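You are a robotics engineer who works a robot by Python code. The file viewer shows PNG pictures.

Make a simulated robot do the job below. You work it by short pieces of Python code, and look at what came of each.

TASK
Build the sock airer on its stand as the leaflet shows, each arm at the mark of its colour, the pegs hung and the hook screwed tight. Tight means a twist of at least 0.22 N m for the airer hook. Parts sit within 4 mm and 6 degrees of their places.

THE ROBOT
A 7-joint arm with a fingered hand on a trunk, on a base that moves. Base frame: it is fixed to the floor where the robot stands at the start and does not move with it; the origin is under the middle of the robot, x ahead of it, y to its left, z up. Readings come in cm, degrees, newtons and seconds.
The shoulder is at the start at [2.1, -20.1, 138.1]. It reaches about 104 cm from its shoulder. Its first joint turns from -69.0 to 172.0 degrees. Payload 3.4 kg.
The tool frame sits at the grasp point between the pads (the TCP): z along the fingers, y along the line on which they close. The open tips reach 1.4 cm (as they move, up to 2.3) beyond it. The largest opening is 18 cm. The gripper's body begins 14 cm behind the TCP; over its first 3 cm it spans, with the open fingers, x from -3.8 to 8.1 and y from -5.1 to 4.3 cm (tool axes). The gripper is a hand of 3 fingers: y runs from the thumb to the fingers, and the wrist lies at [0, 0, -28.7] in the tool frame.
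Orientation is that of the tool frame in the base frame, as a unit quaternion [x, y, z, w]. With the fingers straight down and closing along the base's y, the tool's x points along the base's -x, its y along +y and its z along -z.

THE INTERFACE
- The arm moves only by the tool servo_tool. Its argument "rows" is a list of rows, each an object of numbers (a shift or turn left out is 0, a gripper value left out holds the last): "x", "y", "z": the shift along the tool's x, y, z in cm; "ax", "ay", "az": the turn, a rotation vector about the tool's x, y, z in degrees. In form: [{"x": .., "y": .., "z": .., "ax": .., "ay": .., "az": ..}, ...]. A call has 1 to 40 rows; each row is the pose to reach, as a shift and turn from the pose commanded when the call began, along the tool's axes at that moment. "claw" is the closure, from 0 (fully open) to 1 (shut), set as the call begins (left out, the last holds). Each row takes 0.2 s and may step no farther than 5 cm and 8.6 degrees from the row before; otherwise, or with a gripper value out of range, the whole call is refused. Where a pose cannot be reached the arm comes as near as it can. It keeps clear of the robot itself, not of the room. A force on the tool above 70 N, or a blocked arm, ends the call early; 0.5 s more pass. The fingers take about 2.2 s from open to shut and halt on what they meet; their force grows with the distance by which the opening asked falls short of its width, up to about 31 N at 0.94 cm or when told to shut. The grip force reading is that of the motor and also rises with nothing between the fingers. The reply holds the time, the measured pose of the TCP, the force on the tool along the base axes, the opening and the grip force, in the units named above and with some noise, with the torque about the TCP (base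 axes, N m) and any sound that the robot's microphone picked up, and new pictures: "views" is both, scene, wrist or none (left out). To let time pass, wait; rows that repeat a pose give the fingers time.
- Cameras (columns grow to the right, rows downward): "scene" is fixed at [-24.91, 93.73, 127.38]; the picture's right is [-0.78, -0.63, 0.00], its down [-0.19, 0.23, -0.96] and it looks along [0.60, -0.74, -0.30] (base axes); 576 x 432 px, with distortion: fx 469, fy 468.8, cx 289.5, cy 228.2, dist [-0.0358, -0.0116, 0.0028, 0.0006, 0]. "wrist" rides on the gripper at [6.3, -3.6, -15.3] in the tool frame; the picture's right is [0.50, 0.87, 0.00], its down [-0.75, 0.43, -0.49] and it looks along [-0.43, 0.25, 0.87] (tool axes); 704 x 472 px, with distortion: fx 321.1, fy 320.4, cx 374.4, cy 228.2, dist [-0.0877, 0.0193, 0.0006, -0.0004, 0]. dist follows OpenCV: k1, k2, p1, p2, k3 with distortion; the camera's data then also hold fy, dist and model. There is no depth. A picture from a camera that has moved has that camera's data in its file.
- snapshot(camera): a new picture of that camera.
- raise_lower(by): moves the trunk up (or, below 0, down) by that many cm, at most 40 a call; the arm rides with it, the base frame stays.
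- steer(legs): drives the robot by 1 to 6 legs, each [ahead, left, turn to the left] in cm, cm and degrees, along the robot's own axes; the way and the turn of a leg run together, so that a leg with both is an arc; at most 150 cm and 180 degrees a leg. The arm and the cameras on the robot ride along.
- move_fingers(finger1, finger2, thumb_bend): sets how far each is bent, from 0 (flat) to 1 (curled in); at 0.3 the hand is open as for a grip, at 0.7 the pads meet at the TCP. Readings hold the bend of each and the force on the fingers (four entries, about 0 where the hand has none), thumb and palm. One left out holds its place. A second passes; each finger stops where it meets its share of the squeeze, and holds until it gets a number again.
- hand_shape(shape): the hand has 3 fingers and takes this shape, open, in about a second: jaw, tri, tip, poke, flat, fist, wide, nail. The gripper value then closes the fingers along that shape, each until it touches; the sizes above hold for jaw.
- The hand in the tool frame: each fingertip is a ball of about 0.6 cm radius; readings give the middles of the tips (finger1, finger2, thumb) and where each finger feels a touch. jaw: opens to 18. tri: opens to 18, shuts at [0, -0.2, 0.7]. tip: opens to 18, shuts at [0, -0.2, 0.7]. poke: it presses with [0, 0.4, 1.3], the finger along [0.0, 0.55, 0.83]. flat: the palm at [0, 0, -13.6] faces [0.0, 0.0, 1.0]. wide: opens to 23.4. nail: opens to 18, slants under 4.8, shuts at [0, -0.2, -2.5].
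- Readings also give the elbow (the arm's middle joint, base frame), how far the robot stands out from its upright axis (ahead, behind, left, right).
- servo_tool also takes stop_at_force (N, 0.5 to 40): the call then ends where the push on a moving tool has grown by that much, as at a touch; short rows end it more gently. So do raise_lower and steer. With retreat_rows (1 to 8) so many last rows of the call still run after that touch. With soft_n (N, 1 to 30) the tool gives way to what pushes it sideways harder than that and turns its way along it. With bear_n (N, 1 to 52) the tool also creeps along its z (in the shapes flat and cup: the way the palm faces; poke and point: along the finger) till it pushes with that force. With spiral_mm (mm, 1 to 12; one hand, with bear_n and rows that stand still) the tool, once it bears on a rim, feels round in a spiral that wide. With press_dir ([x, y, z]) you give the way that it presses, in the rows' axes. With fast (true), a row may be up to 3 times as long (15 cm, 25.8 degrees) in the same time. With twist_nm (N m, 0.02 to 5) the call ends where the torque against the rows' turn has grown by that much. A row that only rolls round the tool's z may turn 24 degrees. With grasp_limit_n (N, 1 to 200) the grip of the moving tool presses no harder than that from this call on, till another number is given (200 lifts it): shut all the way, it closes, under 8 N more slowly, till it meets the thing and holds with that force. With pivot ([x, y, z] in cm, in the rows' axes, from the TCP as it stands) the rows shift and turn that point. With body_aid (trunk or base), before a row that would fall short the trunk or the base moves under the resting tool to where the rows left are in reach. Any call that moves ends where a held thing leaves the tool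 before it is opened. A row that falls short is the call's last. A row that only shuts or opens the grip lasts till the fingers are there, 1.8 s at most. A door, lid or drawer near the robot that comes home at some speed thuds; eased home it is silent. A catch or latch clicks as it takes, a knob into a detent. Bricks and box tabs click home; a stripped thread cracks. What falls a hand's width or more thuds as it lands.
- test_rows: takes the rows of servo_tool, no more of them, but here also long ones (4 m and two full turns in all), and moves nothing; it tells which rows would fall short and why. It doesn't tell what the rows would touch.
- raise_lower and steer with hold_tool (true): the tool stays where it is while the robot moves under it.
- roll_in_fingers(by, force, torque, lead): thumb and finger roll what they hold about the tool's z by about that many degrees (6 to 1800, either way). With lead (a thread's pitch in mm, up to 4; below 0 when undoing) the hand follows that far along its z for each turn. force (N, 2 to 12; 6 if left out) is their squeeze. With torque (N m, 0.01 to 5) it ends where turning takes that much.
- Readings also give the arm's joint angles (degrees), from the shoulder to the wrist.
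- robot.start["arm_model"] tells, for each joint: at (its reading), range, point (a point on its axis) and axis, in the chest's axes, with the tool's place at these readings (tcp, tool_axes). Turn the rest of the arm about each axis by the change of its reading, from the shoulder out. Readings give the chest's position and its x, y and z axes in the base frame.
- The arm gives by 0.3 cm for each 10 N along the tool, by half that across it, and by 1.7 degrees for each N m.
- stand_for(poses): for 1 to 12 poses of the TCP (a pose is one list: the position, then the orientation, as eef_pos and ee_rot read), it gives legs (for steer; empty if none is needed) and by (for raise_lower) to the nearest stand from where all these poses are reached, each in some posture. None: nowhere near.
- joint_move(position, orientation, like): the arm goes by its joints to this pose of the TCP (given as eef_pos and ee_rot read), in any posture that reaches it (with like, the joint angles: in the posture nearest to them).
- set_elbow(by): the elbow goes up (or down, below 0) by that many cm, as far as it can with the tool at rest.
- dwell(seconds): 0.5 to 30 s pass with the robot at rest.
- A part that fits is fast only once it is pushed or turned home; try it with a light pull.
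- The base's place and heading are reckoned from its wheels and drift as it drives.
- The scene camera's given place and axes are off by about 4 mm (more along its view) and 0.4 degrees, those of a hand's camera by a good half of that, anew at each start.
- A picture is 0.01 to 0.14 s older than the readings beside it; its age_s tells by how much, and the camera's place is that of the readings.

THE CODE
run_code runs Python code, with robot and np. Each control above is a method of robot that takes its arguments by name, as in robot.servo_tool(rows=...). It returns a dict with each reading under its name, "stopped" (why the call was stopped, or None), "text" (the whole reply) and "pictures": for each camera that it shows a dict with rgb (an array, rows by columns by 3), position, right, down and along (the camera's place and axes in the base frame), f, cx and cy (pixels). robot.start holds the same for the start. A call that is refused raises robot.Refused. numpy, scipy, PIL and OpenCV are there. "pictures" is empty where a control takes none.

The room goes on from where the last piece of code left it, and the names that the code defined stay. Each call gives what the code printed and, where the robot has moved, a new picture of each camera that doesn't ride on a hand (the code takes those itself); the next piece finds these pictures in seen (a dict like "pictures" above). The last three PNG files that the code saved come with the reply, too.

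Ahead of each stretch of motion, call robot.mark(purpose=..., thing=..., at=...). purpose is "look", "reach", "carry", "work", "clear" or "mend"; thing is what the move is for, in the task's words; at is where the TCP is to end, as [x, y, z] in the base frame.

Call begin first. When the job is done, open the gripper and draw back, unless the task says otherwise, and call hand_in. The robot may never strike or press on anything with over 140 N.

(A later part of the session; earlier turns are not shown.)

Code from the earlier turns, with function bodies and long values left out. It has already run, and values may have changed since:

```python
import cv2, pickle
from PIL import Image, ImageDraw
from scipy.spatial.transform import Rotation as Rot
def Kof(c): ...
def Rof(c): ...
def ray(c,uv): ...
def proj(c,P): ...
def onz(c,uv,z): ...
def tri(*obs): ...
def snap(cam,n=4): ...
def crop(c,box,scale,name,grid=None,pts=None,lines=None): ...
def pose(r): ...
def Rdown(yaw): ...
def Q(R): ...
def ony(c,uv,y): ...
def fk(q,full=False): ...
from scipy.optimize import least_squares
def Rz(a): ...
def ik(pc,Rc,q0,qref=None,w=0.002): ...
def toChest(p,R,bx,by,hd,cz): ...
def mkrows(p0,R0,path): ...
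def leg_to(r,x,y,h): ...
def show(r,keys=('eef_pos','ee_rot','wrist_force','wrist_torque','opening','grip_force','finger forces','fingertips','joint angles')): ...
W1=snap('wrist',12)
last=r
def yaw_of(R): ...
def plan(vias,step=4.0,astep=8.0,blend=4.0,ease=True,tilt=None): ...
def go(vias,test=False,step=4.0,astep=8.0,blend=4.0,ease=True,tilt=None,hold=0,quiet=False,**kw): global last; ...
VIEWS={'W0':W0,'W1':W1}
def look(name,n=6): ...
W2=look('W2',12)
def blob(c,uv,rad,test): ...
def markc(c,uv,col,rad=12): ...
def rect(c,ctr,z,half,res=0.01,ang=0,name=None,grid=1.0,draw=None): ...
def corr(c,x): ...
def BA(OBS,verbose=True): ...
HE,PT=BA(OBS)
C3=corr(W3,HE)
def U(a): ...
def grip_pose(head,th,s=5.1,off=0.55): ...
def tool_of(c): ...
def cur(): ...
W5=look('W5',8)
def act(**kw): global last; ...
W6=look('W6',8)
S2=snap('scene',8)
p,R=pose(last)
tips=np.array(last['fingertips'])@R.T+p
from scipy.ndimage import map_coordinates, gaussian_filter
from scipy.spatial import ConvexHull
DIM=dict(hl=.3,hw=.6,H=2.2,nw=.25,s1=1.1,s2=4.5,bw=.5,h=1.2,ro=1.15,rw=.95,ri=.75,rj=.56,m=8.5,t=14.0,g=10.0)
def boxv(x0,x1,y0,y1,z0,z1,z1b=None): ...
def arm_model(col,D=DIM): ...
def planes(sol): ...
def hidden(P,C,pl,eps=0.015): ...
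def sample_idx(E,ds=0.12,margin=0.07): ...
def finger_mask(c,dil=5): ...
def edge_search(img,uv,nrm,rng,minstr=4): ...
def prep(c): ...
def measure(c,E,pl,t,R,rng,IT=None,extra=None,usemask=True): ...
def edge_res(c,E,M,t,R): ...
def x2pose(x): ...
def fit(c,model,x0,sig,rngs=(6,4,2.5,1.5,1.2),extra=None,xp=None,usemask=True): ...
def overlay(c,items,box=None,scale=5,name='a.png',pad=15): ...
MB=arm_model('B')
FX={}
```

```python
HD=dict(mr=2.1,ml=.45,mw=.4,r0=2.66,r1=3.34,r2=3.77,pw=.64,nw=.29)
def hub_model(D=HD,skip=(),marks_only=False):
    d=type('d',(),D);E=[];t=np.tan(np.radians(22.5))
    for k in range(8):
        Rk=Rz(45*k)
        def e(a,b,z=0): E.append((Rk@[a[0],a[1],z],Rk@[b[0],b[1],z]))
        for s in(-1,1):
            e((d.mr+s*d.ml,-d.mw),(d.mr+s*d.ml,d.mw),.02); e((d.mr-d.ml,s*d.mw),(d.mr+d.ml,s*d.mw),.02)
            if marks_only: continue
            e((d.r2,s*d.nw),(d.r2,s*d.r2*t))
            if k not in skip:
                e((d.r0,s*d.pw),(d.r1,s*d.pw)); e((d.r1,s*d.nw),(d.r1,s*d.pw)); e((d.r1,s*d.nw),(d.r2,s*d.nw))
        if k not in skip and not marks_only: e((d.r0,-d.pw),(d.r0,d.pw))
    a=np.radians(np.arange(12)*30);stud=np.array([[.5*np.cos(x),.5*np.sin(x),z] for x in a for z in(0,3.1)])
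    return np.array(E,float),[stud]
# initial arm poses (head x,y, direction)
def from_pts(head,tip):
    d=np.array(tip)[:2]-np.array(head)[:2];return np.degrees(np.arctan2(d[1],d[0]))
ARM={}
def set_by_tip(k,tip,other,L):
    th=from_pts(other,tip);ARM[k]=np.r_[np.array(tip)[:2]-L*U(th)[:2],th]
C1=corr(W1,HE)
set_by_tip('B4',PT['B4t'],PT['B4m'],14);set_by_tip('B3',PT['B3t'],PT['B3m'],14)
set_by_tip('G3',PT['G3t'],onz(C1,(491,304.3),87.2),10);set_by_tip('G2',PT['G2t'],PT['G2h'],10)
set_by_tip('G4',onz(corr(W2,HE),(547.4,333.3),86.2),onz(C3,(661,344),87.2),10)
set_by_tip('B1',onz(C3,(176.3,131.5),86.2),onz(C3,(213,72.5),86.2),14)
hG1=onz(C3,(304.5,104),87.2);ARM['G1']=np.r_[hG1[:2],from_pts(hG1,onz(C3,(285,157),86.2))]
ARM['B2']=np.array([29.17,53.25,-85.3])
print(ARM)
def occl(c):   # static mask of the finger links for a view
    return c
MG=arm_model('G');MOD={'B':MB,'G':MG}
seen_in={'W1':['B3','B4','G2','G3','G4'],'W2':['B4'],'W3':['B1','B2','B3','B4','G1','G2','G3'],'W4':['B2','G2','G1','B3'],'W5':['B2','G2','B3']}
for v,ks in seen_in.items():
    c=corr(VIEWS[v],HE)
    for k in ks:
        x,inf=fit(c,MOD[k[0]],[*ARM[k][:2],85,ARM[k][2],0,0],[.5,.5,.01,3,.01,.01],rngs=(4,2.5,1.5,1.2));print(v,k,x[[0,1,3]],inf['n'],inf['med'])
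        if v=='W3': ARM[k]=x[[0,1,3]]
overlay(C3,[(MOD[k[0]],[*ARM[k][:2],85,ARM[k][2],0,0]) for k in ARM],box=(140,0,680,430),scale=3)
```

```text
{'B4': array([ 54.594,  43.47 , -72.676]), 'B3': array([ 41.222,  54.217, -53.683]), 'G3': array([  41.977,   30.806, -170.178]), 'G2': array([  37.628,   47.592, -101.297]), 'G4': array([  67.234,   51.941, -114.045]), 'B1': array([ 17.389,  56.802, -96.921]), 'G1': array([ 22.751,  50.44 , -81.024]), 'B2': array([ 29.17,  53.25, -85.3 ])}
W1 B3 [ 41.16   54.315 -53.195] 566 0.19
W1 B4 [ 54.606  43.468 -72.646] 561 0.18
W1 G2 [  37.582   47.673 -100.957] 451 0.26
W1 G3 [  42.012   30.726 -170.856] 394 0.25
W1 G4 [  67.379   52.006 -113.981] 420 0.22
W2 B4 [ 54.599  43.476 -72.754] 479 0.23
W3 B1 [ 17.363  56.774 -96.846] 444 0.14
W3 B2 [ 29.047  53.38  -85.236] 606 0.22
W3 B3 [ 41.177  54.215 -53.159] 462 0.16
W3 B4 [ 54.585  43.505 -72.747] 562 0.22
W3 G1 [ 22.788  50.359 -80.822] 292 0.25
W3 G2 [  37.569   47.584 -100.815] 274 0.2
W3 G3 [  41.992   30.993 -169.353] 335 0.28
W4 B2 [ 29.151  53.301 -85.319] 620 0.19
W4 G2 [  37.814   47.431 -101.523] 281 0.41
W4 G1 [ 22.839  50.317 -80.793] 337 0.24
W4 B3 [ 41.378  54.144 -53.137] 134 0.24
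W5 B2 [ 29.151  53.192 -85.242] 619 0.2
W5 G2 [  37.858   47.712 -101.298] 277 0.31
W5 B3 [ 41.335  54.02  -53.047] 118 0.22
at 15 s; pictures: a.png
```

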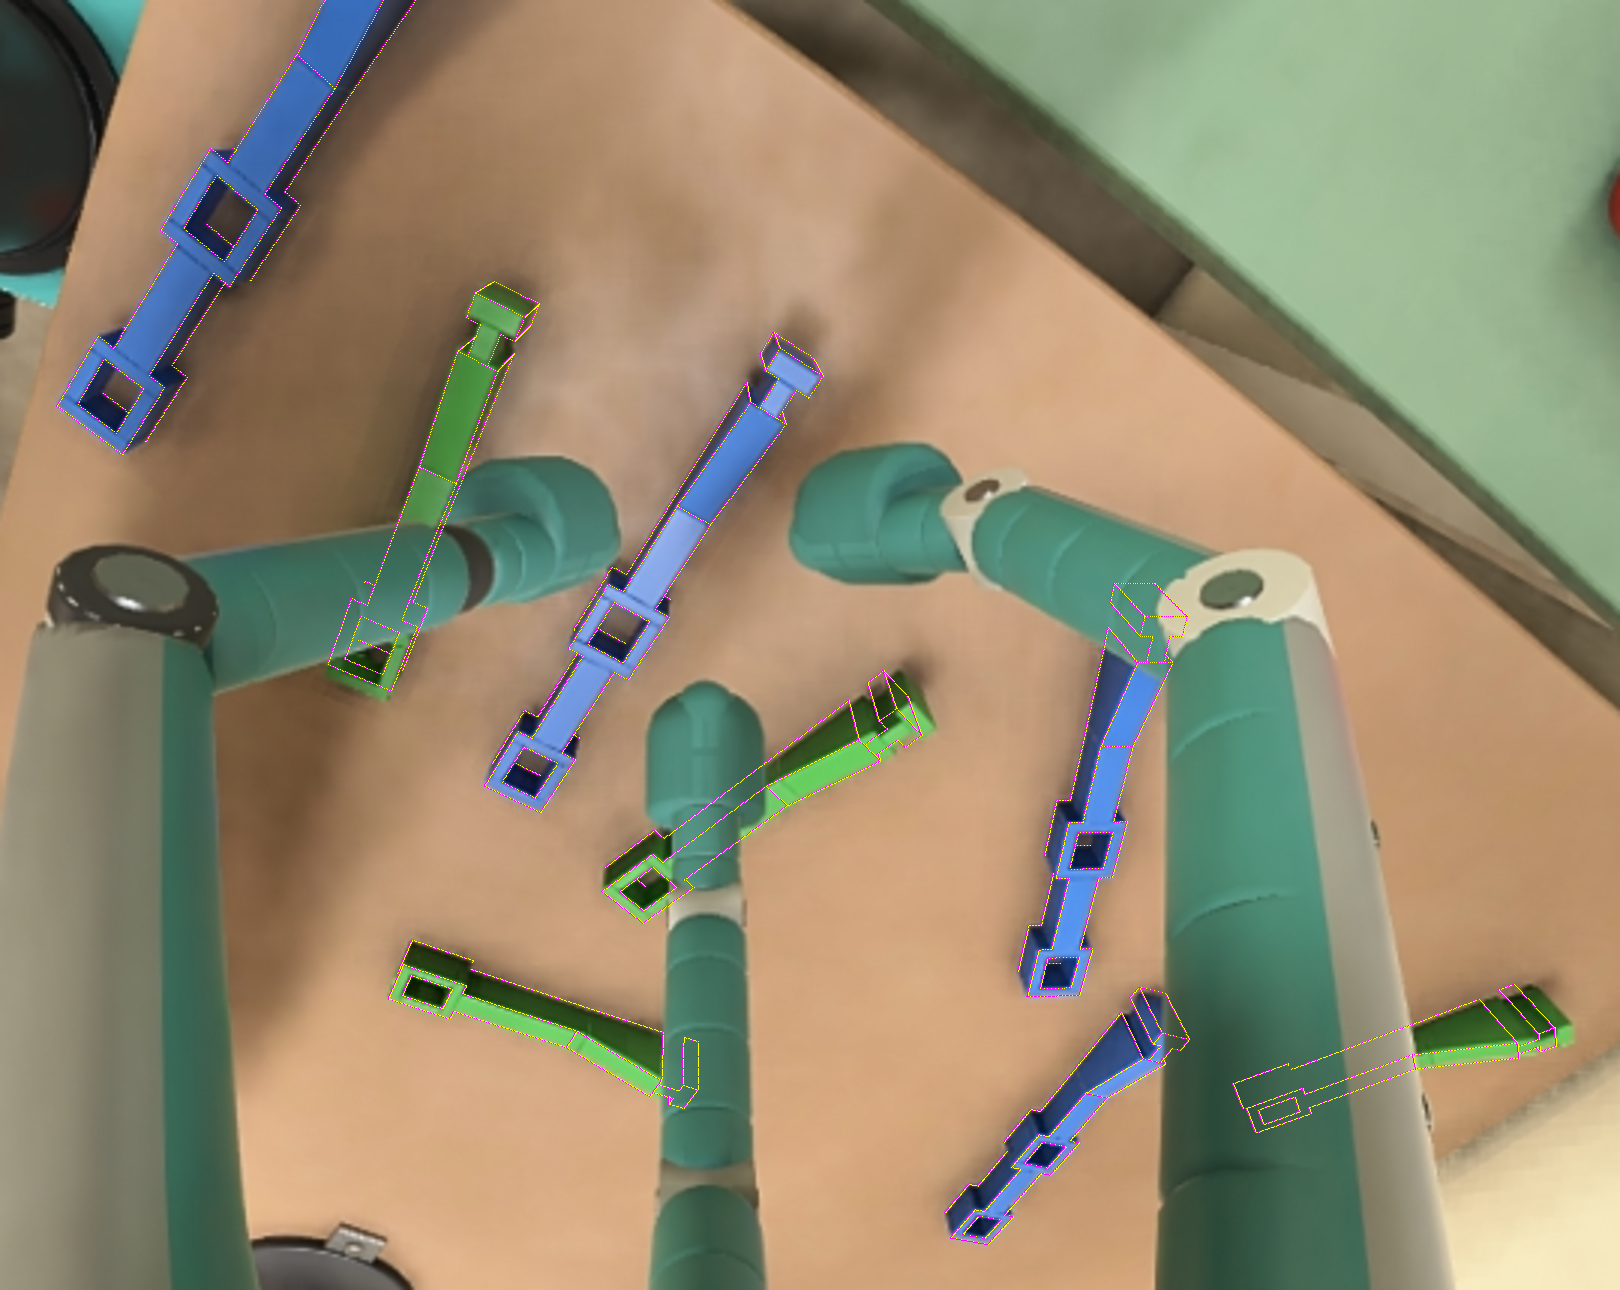

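```python
DIM['g']=10.5;MG=arm_model('G');MOD={'B':MB,'G':MG}
for k in ['G2','G3','G4']: ARM[k][:2]-=.5*U(ARM[k][2])[:2]
HUB=np.array([38.33,4.68,97.76,5.0]);ZT=85.0
def joint(seen_in,freeD=(),freeH=(),iters=(2.5,1.5,1.2),hubskip={},verbose=True):
    global HE,ZT,HUB
    views=list(seen_in);objs=sorted({k for v in views for k in seen_in[v] if k!='H'})
    x=np.r_[HE,ZT,HUB,[DIM[k] for k in freeD],[HD[k] for k in freeH],np.concatenate([ARM[k] for k in objs]) if objs else [],np.zeros(6*len(views))]
    o1=11+len(freeD);o2=o1+len(freeH);o3=o2+3*len(objs);x0=x.copy()
    def unpack(x):
        D=dict(DIM);D.update(zip(freeD,x[11:o1]));Hd=dict(HD);Hd.update(zip(freeH,x[o1:o2]))
        mods={'B':arm_model('B',D),'G':arm_model('G',D),'H':hub_model(Hd)}
        ps={k:x2pose([x[o2+3*i],x[o2+3*i+1],x[6],x[o2+3*i+2],0,0]) for i,k in enumerate(objs)};ps['H']=x2pose([*x[7:11],0,0])
        cs={}
        for i,v in enumerate(views):
            n=x[o3+6*i:o3+6*i+6];c=corr(prep(VIEWS[v]),x[:6]);p=tool_of(VIEWS[v])[0];Rn=Rot.from_rotvec(np.radians(n[3:])).as_matrix()
            c['position']=p+n[:3]+Rn@(c['position']-p);c['right'],c['down'],c['along']=(Rn@Rof(c)).T;cs[v]=c
        return D,Hd,mods,ps,cs
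    for rng in iters:
        D,Hd,mods,ps,cs=unpack(x);pls={m:planes(mods[m][1]) for m in mods}
        Ms=[(v,k,measure(cs[v],mods[k[0]][0],pls[k[0]],*ps[k],rng)) for v in views for k in seen_in[v]]
        def f(x):
            D,Hd,mods,ps,cs=unpack(x);e=np.concatenate([edge_res(cs[v],mods[k[0]][0],M,*ps[k]) for v,k,M in Ms]);kk=.35
            n=x[o3:].reshape(-1,6)
            return np.r_[np.sign(e)*kk*np.sqrt(np.log1p((e/kk)**2)),x[:3]/.25*.6,x[3:6]/.25*.6,(x[11:o2]-x0[11:o2])/.1*.6,(n[:,:3]/.06*.6).ravel(),(n[:,3:]/.12*.6).ravel()]
        r=least_squares(f,x,max_nfev=8);x=r.x
    sd=np.sqrt(np.diag(np.linalg.pinv(r.jac.T@r.jac)))*.6
    D,Hd,mods,ps,cs=unpack(x)
    print('HE',x[:6],sd[:6]);print('ZT',x[6],sd[6],'HUB',x[7:11],sd[7:11]);print({k:round(D[k],3) for k in freeD},{k:round(Hd[k],3) for k in freeH})
    print(x[o3:].reshape(-1,6))
    HE=x[:6];ZT=x[6];HUB=x[7:11]
    for i,k in enumerate(objs): ARM[k]=x[o2+3*i:o2+3*i+3]
    print(ARM);return D,Hd
seen_in={'W1':['B3','B4','G2','G3','G4','H'],'W2':['B4','H'],'W3':['B1','B2','B3','B4','G1','G2','G3'],'W4':['B2','G2','G1'],'W5':['B2','G2']}
import time;t0=time.time()
D,Hd=joint(seen_in,freeD=('hl','hw','H','nw','s1','s2','bw','h','ro','rw','ri','rj','m','t','g'),freeH=tuple(HD));print(time.time()-t0)
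```

```text
HE [-0.071  0.025  0.004 -0.137 -0.07   0.094] [0.134 0.154 0.224 0.068 0.102 0.153]
ZT 85.11244672153846 0.257802153041929 HUB [38.454  4.612 97.812  4.77 ] [0.084 0.109 0.27  0.189]
{'hl': np.float64(0.276), 'hw': np.float64(0.572), 'H': np.float64(2.097), 'nw': np.float64(0.236), 's1': np.float64(1.106), 's2': np.float64(4.541), 'bw': np.float64(0.492), 'h': np.float64(1.147), 'ro': np.float64(1.149), 'rw': np.float64(0.946), 'ri': np.float64(0.765), 'rj': np.float64(0.567), 'm': np.float64(8.484), 't': np.float64(13.983), 'g': np.float64(10.492)} {'mr': np.float64(2.093), 'ml': np.float64(0.44), 'mw': np.float64(0.398), 'r0': np.float64(2.691), 'r1': np.float64(3.343), 'r2': np.float64(3.797), 'pw': np.float64(0.64), 'nw': np.float64(0.293)}
[[ 0.016 -0.007 -0.052 -0.064  0.042 -0.052]
 [-0.016  0.013  0.098 -0.034 -0.012 -0.095]
 [ 0.051 -0.033  0.033 -0.031 -0.056  0.023]
 [-0.016 -0.043 -0.062 -0.065 -0.003  0.077]
 [-0.035  0.07  -0.017  0.042 -0.044  0.023]]
{'B4': array([ 54.672,  43.35 , -72.304]), 'B3': array([ 41.174,  54.016, -52.793]), 'G3': array([  42.616,   30.753, -169.393]), 'G2': array([  37.824,   47.841, -101.128]), 'G4': array([  67.662,   52.367, -113.98 ]), 'B1': array([ 17.377,  56.462, -96.745]), 'G1': array([ 22.798,  50.144, -80.542]), 'B2': array([ 29.048,  53.135, -84.921])}
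18.876433849334717
at 15 s; pictures: none, as the robot has not moved
```

```python
DIM.update(hl=.28,hw=.58,H=2.1,nw=.24,s1=1.1,s2=4.54,bw=.495,h=1.16,ro=1.15,rw=.95,ri=.76,rj=.565,m=8.49,t=13.99,g=10.49);HD.update(Hd)
MB=arm_model('B');MG=arm_model('G');MOD={'B':MB,'G':MG};MH=hub_model();ZT=85.05
x,inf=fit(corr(W6,HE),MB,[29.4,53.05,ZT,-88.4,0,0],[.5,.5,.1,3,.2,.2]);print(x,inf)
g,yw=grip_pose(x,x[3],4.5,0.1);print(g,yw,cur()[0])
robot.mark(purpose='mend',thing='first blue arm: widen the grip',at=[g[0],g[1],86.55])
p,R,y=cur()
rows=[{},{},{}]+mkrows(p,R,[((p+[g[0],g[1],86.7])/2,Rdown((y+yw)/2)),([g[0],g[1],86.58],Rdown(yw))])
act(rows=rows,claw=0.775)
W7=look('W7',6);x,inf=fit(corr(W7,HE),MB,x,[.5,.5,.1,3,.2,.2]);print(x,inf)
def in_tool(c,x):
    p,R=tool_of(c);t,Ra=x2pose(x);Rr=R.T@Ra
    # arm axes in tool: report head position, yaw, pitch (tip up +), roll
    ax=Rr[:,0];return R.T@(t-p),np.degrees(np.arctan2(ax[1],-ax[0])),np.degrees(np.arcsin(-ax[2])),np.degrees(np.arcsin(Rr[2,1]))
print(in_tool(W7,x))
overlay(corr(W7,HE),[(MB,x)],pad=40,scale=4)
```

```text
[ 29.366  52.969  84.994 -88.332  -0.087   0.095] {'n': 549, 'med': 0.14, 'sd': array([0.009, 0.011, 0.035, 0.041, 0.122, 0.148])}
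[29.597 48.474  0.   ] 91.66842201012005 [30.046 48.389 86.507]
stopped: None | eef_pos: [29.6, 48.37, 86.66] | ee_rot: [0.699, 0.715, -0.001, 0.0] | wrist_force: [0.6, -0.7, -0.8] | wrist_torque: [-0.03, -0.02, 0.02] | opening: 4.13 | grip_force: 0.1 | finger forces: [0.0, 0.0, 0.0, 0.1, 0.0, 0.0] | fingertips: [[2.37, 1.31, 0.74], [-2.29, 1.23, 0.7], [0.01, -2.55, 0.71]] | joint angles: [53.7, 15.7, -82.2, 99.2, 55.0, -92.4, 94.0]
[ 29.115  53.059  85.053 -87.996  -0.176  -0.084] {'n': 594, 'med': 0.16, 'sd': array([0.009, 0.011, 0.034, 0.04 , 0.119, 0.145])}
(array([ 4.655, -0.31 ,  1.723]), np.float64(0.5564903222086363), np.float64(0.17752387889220989), np.float64(0.009908276941446467))
at 17 s; pictures: scene, a.png
```

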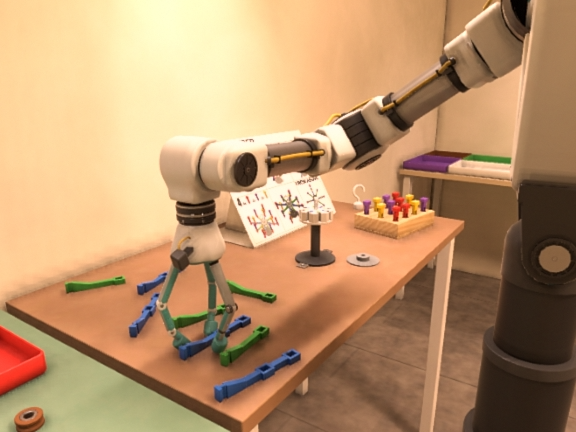

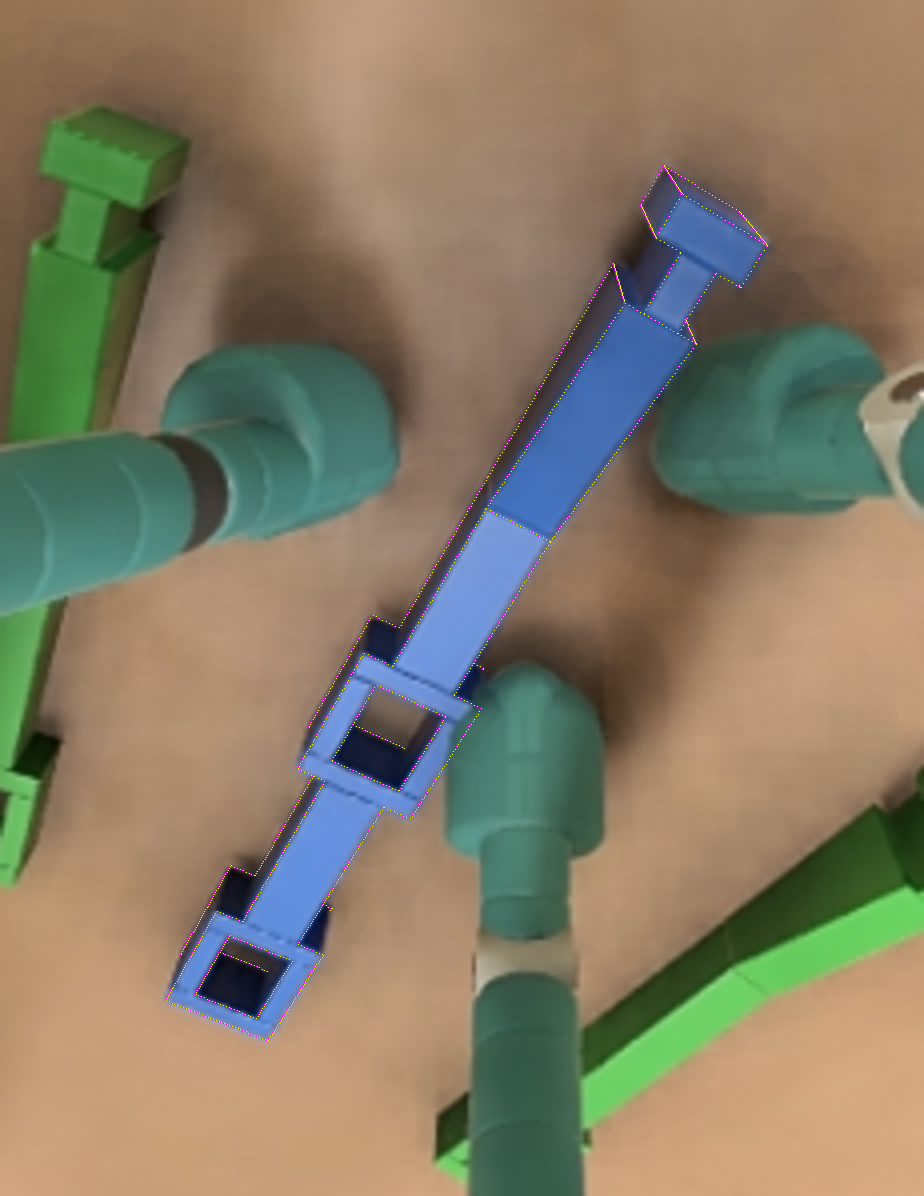

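```python
act(rows=[{'y':-.22,'x':.1,'z':.17}],quiet=True)
act(rows=[{}],claw=1.0,grasp_limit_n=20)
print(last['touch'],last['bend'])
W8=look('W8',6);x,inf=fit(corr(W8,HE),MB,x,[.5,.5,.3,3,2,2]);print(x,inf);print(in_tool(W8,x))
overlay(corr(W8,HE),[(MB,x)],pad=40,scale=4)
```

```text
stopped: None | eef_pos: [29.41, 48.65, 86.48] | ee_rot: [0.699, 0.715, -0.001, 0.0] | wrist_force: [0.5, -0.2, 2.5] | wrist_torque: [0.0, -0.02, -0.03] | opening: 0.87 | grip_force: 3.7 | finger forces: [1.7, 1.5, 0.0, 0.0, 1.2, 0.0] | fingertips: [[0.72, 0.39, 0.79], [-0.55, 0.37, 0.86], [-0.02, -1.71, 0.74]] | joint angles: [53.6, 15.6, -82.3, 99.0, 54.8, -92.3, 94.0]
[[0.48, 0.13, 1.19], [-0.38, 0.02, 0.8], [-0.02, -1.21, 0.75]] [0.69, 0.7, 0.66]
[ 29.518  53.032  84.687 -90.287  -0.78   -3.186] {'n': 261, 'med': 0.42, 'sd': array([0.026, 0.017, 0.064, 0.11 , 0.237, 0.625])}
(array([4.569, 0.269, 1.884]), np.float64(-1.7165170378014978), np.float64(0.7302536825451756), np.float64(3.183590558978676))
at 20 s; pictures: scene, a.png
```

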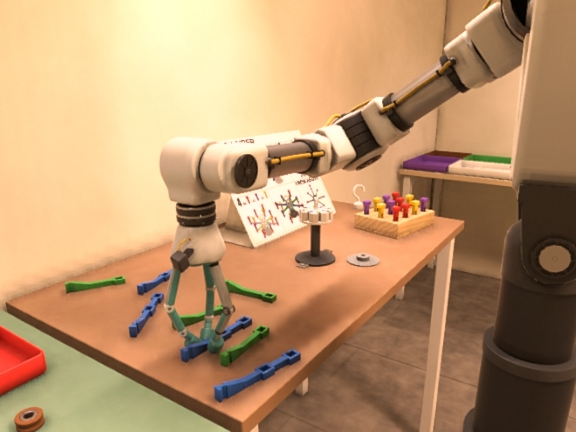

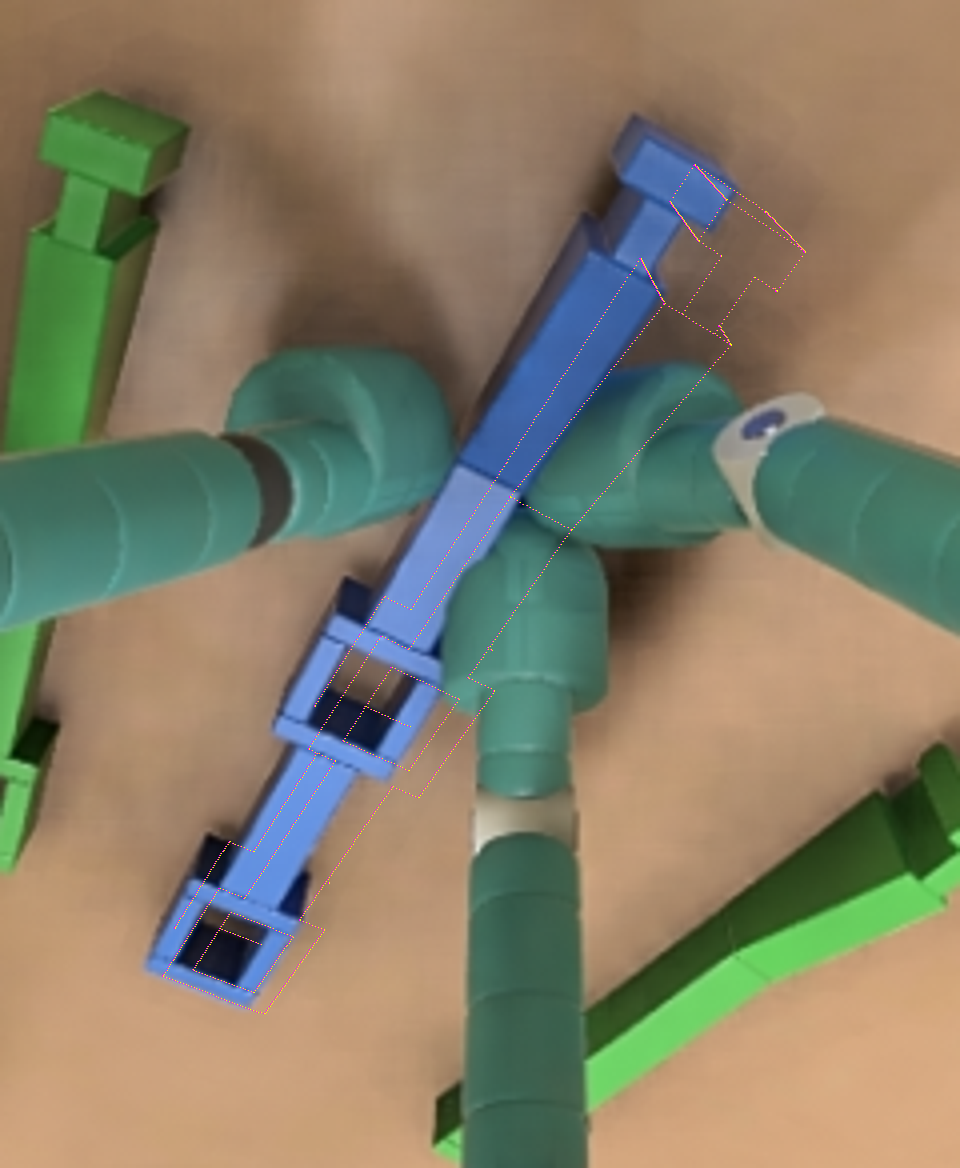

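```python
act(rows=[{'z':-.08}],quiet=True)
last=robot.move_fingers(finger1=0.645,finger2=0.645,thumb_bend=0.72);print(last['text'])
def arm_guess(c,s=4.5,y=-.2,z=1.55):
    p,R=tool_of(c);return np.r_[p+R@[s,y,z],yaw_of(R)+180,0,0]
def fit_multi(c,model,x0,sig,deltas,**kw):
    best=None
    for d in deltas:
        xx=np.array(x0,float);xx[:3]+=Rz(x0[3])@np.array(d[:3]);xx[3]+=d[3]
        x,inf=fit(c,model,xx,sig,xp=x0,**kw);sc=inf['n']/(inf['med']+.1)
        if best is None or sc>best[0]: best=(sc,x,inf)
    return best[1:]
DL=[(a,b,0,c) for a in(-.3,0,.3) for b,c in((-.4,0),(0,0),(.4,0),(.3,-3),(-.3,3))]
W8=look('W8',6);x,inf=fit_multi(corr(W8,HE),MB,arm_guess(W8),[1,1,.3,5,2,2],DL);print(x,inf);print(in_tool(W8,x))
overlay(corr(W8,HE),[(MB,x)],pad=40,scale=4)
```

```text
clock: 21.5
eef_pos: [29.34, 48.51, 86.53]
ee_rot: [0.699, 0.715, -0.001, 0.0]
wrist_force: [0.3, 0.6, -0.1]
mean force: [0.16, 0.07, -0.16]
wrist_torque: [-0.01, 0.0, 0.0]
opening: 1.52
grip_force: 0.0
shape: fingers
bend: [0.64, 0.64, 0.67]
finger forces: [0.1, 0.1, 0.0, 0.0, 0.0, 0.0]
fingertips: [[1.73, 0.99, 0.68], [-1.75, 1.01, 0.71], [0.09, -1.42, 0.77]]
joint angles: [53.6, 15.5, -82.3, 99.0, 54.8, -92.4, 94.1]
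elbow: [23.19, 12.65, 115.64]
trunk travel left (down, up): [-48.6, 5.6]
robot x, y, heading: [-15.53, 30.17, 15.3]
stands out: [53.6, 26.3, 26.4, 33.8]
chest position: [-15.06, 29.99, 138.03]
chest axes: [[0.9651, 0.2617, -0.0046], [-0.2617, 0.9652, 0.0023], [0.005, -0.001, 1.0]]
[ 29.06   53.275  84.919 269.49   -0.631  -0.528] {'n': 579, 'med': 0.15, 'sd': array([0.01 , 0.011, 0.041, 0.045, 0.153, 0.215])}
(array([ 4.668, -0.116,  1.747]), np.float64(-1.905060485914199), np.float64(0.5655834282453226), np.float64(0.43022531283961407))
at 21 s; pictures: scene, a.png
```

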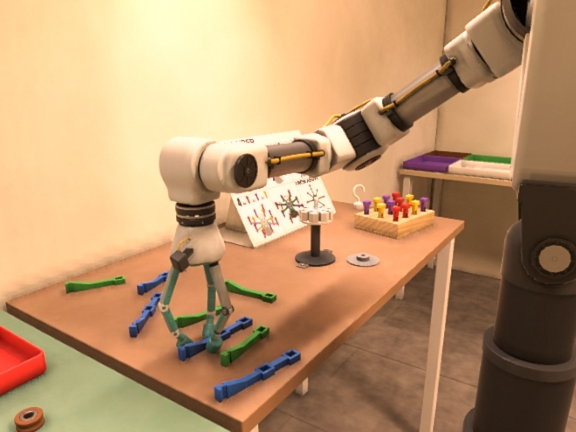

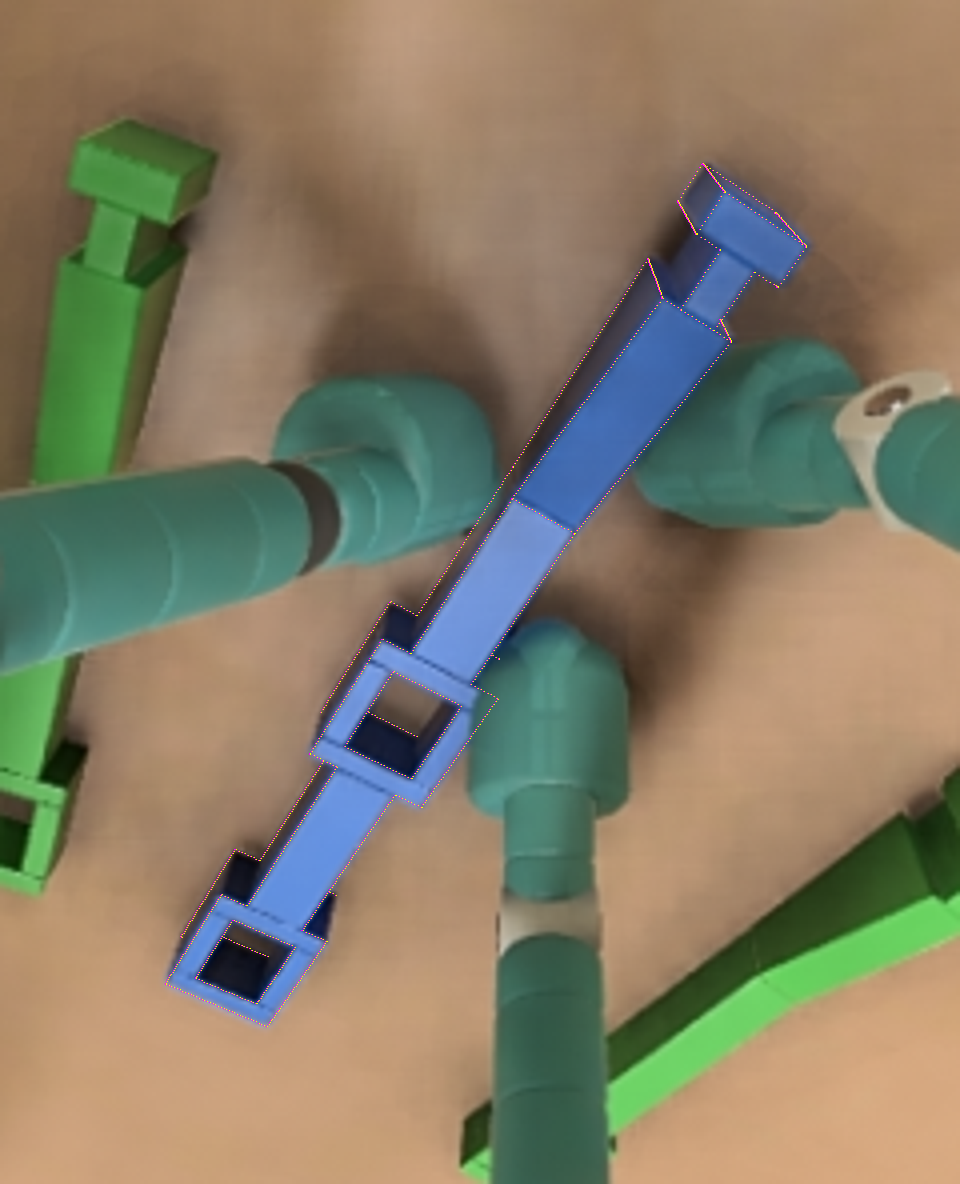

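```python
last=robot.move_fingers(thumb_bend=0.73);print(last['text'])
W8=look('W8',6);x,inf=fit_multi(corr(W8,HE),MB,arm_guess(W8),[1,1,.3,5,2,2],DL);print(x,inf);print(in_tool(W8,x))
overlay(corr(W8,HE),[(MB,x)],pad=40,scale=4)
```

```text
clock: 23.2
eef_pos: [29.35, 48.48, 86.54]
ee_rot: [0.698, 0.716, -0.001, 0.001]
wrist_force: [-0.4, 1.0, 3.2]
mean force: [-0.03, 0.02, 0.76]
wrist_torque: [-0.08, -0.04, -0.03]
opening: 1.0
grip_force: 16.2
shape: fingers
bend: [0.63, 0.64, 0.72]
finger forces: [8.2, 9.1, 0.1, 0.0, 15.4, 0.0]
fingertips: [[1.8, 1.3, 0.68], [-1.61, 1.08, 0.8], [-0.03, -0.48, 0.59]]
touch: [[1.64, 0.98, 0.66], [-1.99, 0.89, 0.57], [0.02, -0.19, 0.62]]
joint angles: [53.6, 15.4, -82.4, 99.0, 54.8, -92.5, 94.1]
elbow: [23.19, 12.65, 115.64]
trunk travel left (down, up): [-48.6, 5.6]
robot x, y, heading: [-15.52, 30.17, 15.3]
stands out: [53.7, 26.3, 26.4, 33.8]
chest position: [-15.08, 30.0, 138.03]
chest axes: [[0.9651, 0.2617, -0.0044], [-0.2617, 0.9652, 0.0022], [0.0048, -0.001, 1.0]]
[ 29.964  52.474  84.128 267.183  -1.64   12.446] {'n': 342, 'med': 0.22, 'sd': array([0.025, 0.029, 0.109, 0.107, 0.42 , 0.305])}
(array([3.886, 0.767, 2.536]), np.float64(-4.249109103675282), np.float64(1.4697550271105397), np.float64(-12.462516824427151))
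at 23 s; pictures: scene, a.png
```

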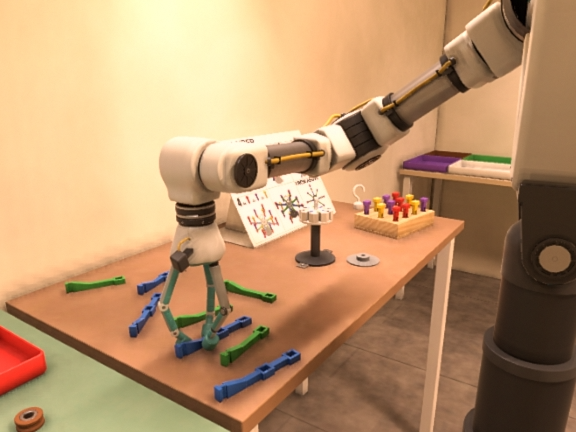

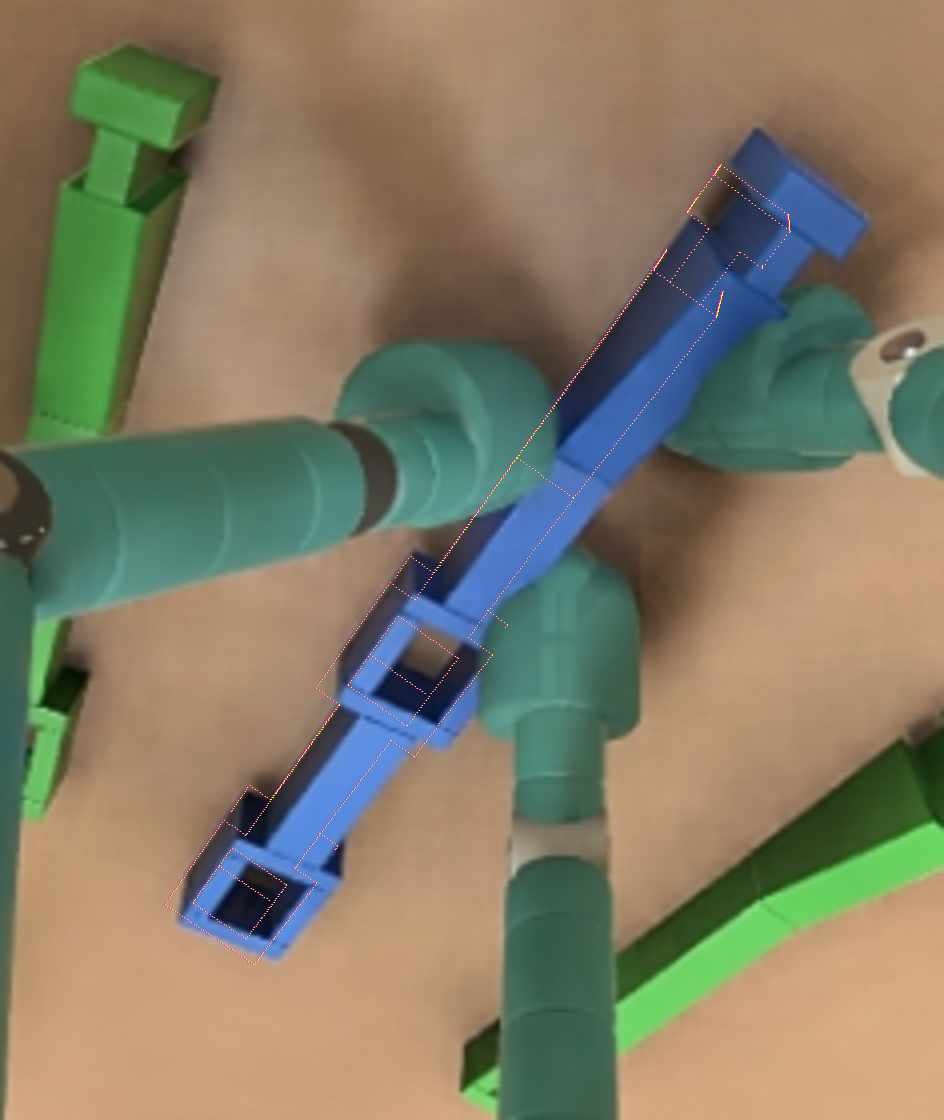

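```python
def fit_multi(c,model,x0,sig,deltas,**kw):
    res=[]
    for d in deltas:
        xx=np.array(x0,float);xx[:3]+=Rz(x0[3])@np.array(d[:3]);xx[3:3+len(d)-3]+=d[3:]
        x,inf=fit(c,model,xx,sig,xp=x0,**kw);res.append((inf['n']/(inf['med']+.1),x,inf))
    res.sort(key=lambda a:-a[0]);return res[0][1:]
x,inf=fit_multi(corr(W8,HE),MB,arm_guess(W8,4.6,.3,1.6),[1,1,.3,5,3,20],[(a,b,0,c,0,rl) for a in(-.2,.2) for b in(-.3,0,.3) for c in(-3,0) for rl in(-20,-10)]);print(x,inf);print(in_tool(W8,x))
overlay(corr(W8,HE),[(MB,x)],pad=40,scale=4)
S2=snap('scene',8);crop(S2,(150,285,270,375),10,'b.png',grid=10)
```

```text
[ 29.746  53.247  85.153 267.411  -0.27   -6.193] {'n': 527, 'med': 0.11, 'sd': array([0.013, 0.012, 0.044, 0.056, 0.167, 0.236])}
(array([4.661, 0.568, 1.509]), np.float64(-4.020105628701717), np.float64(0.10015266127133651), np.float64(6.1711869286578604))
at 23 s; pictures: a.png, b.png
```

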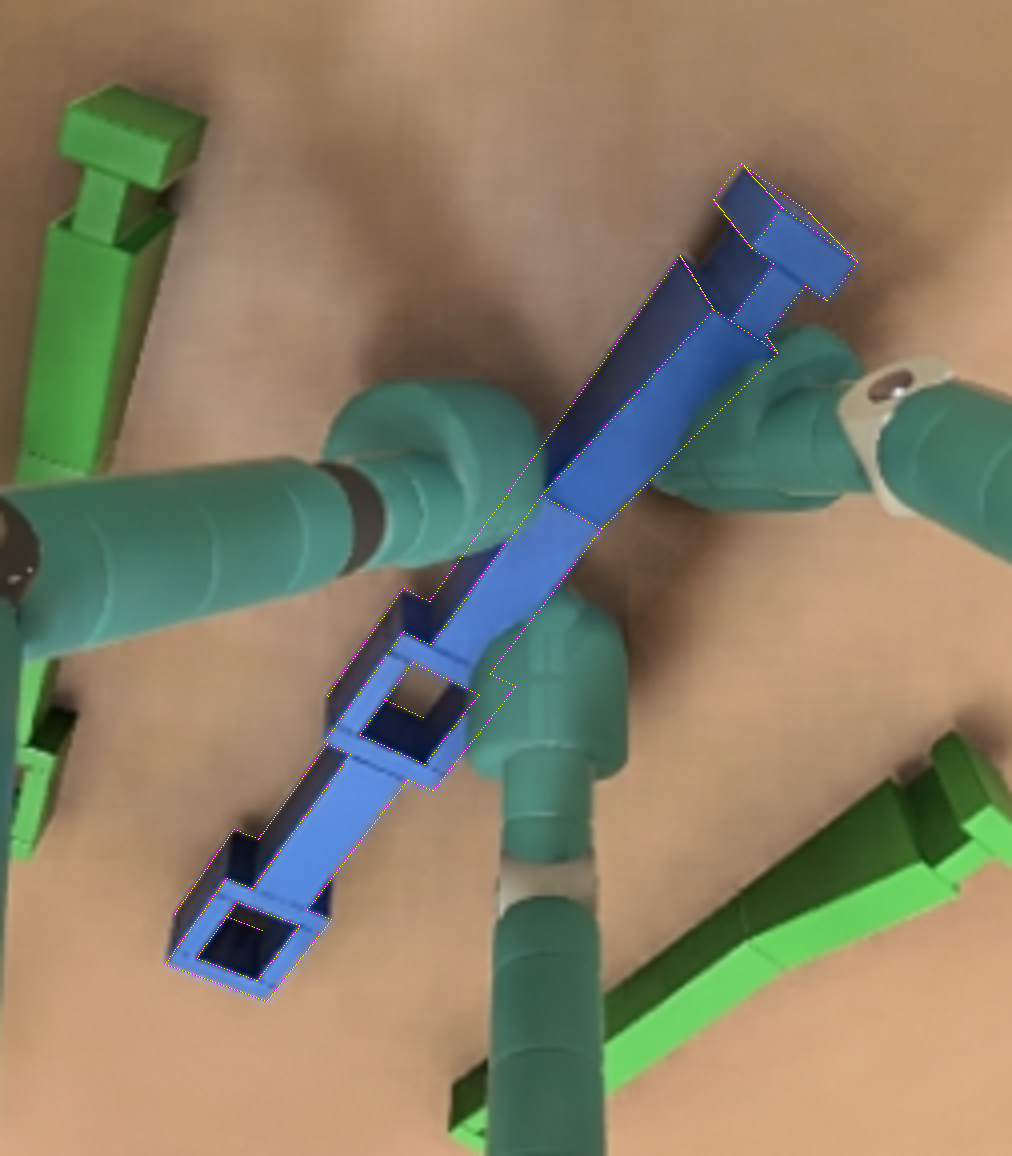

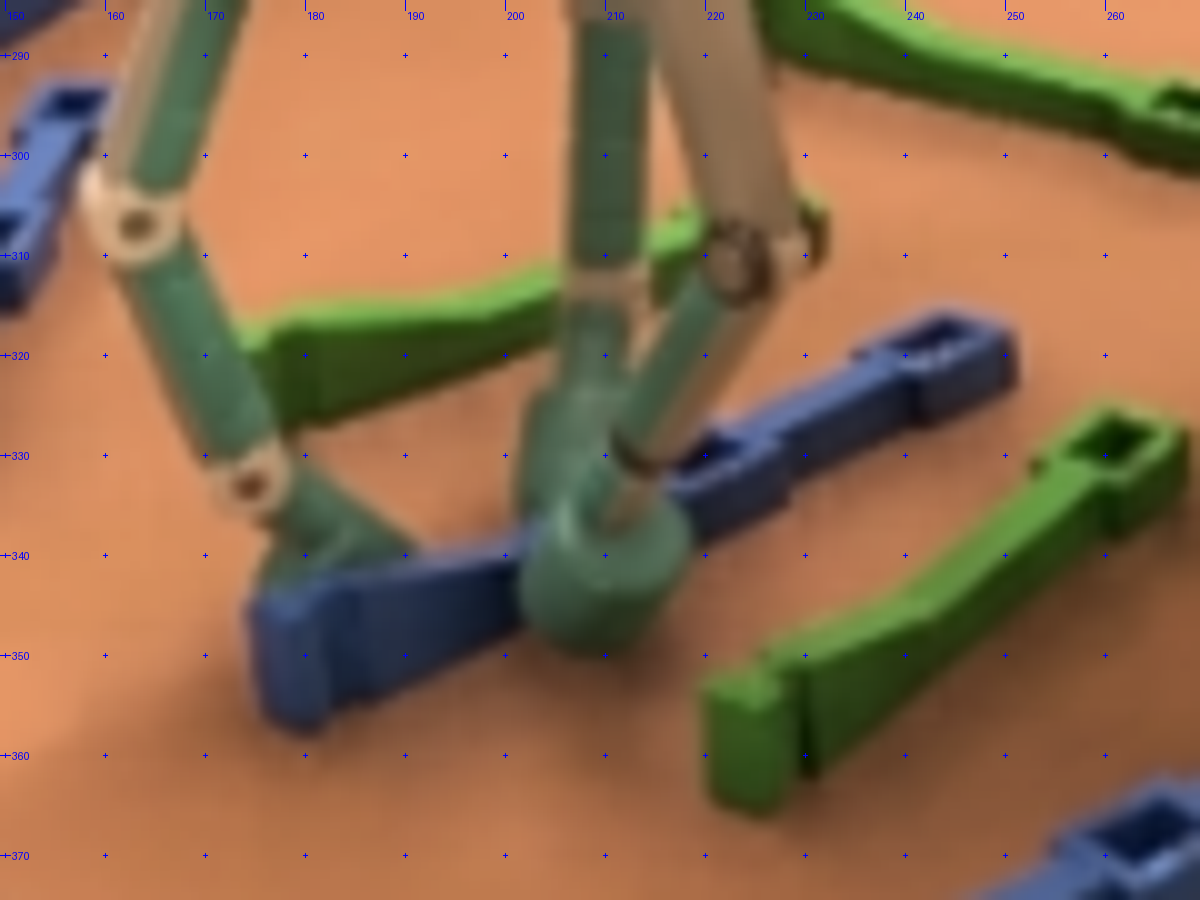

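```python
def T_in_tool(c,x):
    p,R=tool_of(c);t,Ra=x2pose(x);return R.T@(t-p),R.T@Ra
def x_from(t,R): return np.r_[t,Rot.from_matrix(R).as_euler('ZYX',degrees=True)]
RH=3.02;DEPTH=2.1
def slot_pose(k,h,hub=None):
    hub=HUB if hub is None else hub
    a=hub[3]+45*k;return np.array(hub[:3])+RH*U(a)+[0,0,h],Rz(a)
def tool_target(t,R,G,yref):
    Rt=R@G[1].T;p=t-Rt@G[0];y=yaw_of(Rt);y=yref+((y-yref+180)%360-180)
    return p,y,np.degrees(Rot.from_matrix(Rdown(y).T@Rt).as_rotvec())
G=T_in_tool(W8,x)
pt,yt,tl=tool_target(*slot_pose(6,1.2),G,95);print(pt,yt,tl)
p,R,y=cur()
robot.mark(purpose='carry',thing='blue arm to a blue mark of the hub',at=pt.tolist())
go([(p[0],p[1],p[2]+6,y),(36,24,105,yt),(pt[0],pt[1],105,yt),(*pt,yt)],tilt=tl,blend=5,step=3.5)
def occ_by(model,x):
    t,R=x2pose(x);pl=planes([v.mean(0)+(v-v.mean(0))+np.sign(v-v.mean(0))*.09 for v in model[1]])
    return lambda P,t=t,R=R,pl=pl,C=None:hidden((P-t)@R,R.T@(CAMP[0]-t),pl,eps=0)
CAMP=[None];PLACED={}
def see(name,col,G,draw=True,multi=False,n=6,sigA=(.5,.5,.3,3,3,5)):
    c=corr(look(name,n),HE);CAMP[0]=c['position'];p,R=tool_of(VIEWS[name])
    x0=x_from(p+R@G[0],R@G[1])
    xa,ia=fit_multi(c,MOD[col],x0,sigA,DL) if multi else fit(c,MOD[col],x0,sigA,rngs=(4,2.5,1.5,1.2))
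    oc=[occ_by(MOD[col],xa)]+[occ_by(MOD[cc],x_from(*slot_pose(k,-DEPTH))) for k,cc in PLACED.items()]
    mh=hub_model(skip=tuple(PLACED));ex=lambda P:np.any([o(P) for o in oc],0)
    xh,ih=fit(c,hub_model(marks_only=True),[*HUB,0,0],[.4,.4,.08,1,.2,.2],rngs=(7,5,3),extra=ex,usemask=False)
    xh,ih=fit(c,mh,xh,[.4,.4,.08,1,.2,.2],rngs=(2.5,1.5,1.2),extra=ex,xp=[*HUB,0,0])
    if draw:
        u,v=proj(c,xa[:3]);overlay(c,[(MOD[col],xa),(mh,xh)],box=(u-110,max(0,v-110),u+90,v+70),scale=6)
    return xa,xh,ia,ih
def rel(xa,xh,k):
    th,Rh=x2pose(xh);Rs=Rh@Rz(45*k);ta,Ra=x2pose(xa)
    d=Rs.T@(ta-th)-[RH,0,0];e=Rot.from_matrix(Rs.T@Ra).as_euler('ZYX',degrees=True);return np.r_[d,e]
xa,xh,ia,ih=see('I1','B',G,multi=True);print(xa,ia,xh,ih);print(in_tool(VIEWS['I1'],xa));print('rel',rel(xa,xh,6))
```

```text
[ 38.698  -3.107 100.478] 98.77798169320408 [-6.163 -0.332 -0.018]
stopped: None | eef_pos: [38.91, -3.11, 99.95] | ee_rot: [0.648, 0.76, 0.041, 0.035] | wrist_force: [0.3, 0.3, -0.2] | wrist_torque: [0.04, 0.0, 0.01] | opening: 0.91 | grip_force: 14.9 | finger forces: [8.1, 7.9, 0.1, 0.0, 14.8, 0.0] | fingertips: [[1.64, 1.25, 0.72], [-1.69, 1.07, 0.73], [-0.03, -0.48, 0.59]] | joint angles: [46.6, 86.6, -61.4, 123.0, 75.2, -74.6, 43.9]
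[ 38.878   1.584  98.6   -84.22    2.253  -0.411] {'n': 518, 'med': 0.13, 'sd': array([0.019, 0.009, 0.046, 0.072, 0.167, 0.237])} [38.463  4.636 97.646  4.813  0.087  0.035] {'n': 512, 'med': 0.13, 'sd': array([0.005, 0.003, 0.015, 0.055, 0.148, 0.145])}
(array([4.687, 0.513, 1.348]), np.float64(-3.458945863502279), np.float64(-1.9184467780244), np.float64(6.426585858570858))
rel [ 0.056  0.156  0.956  0.971  2.217 -0.324]
at 29 s; pictures: scene, a.png
```

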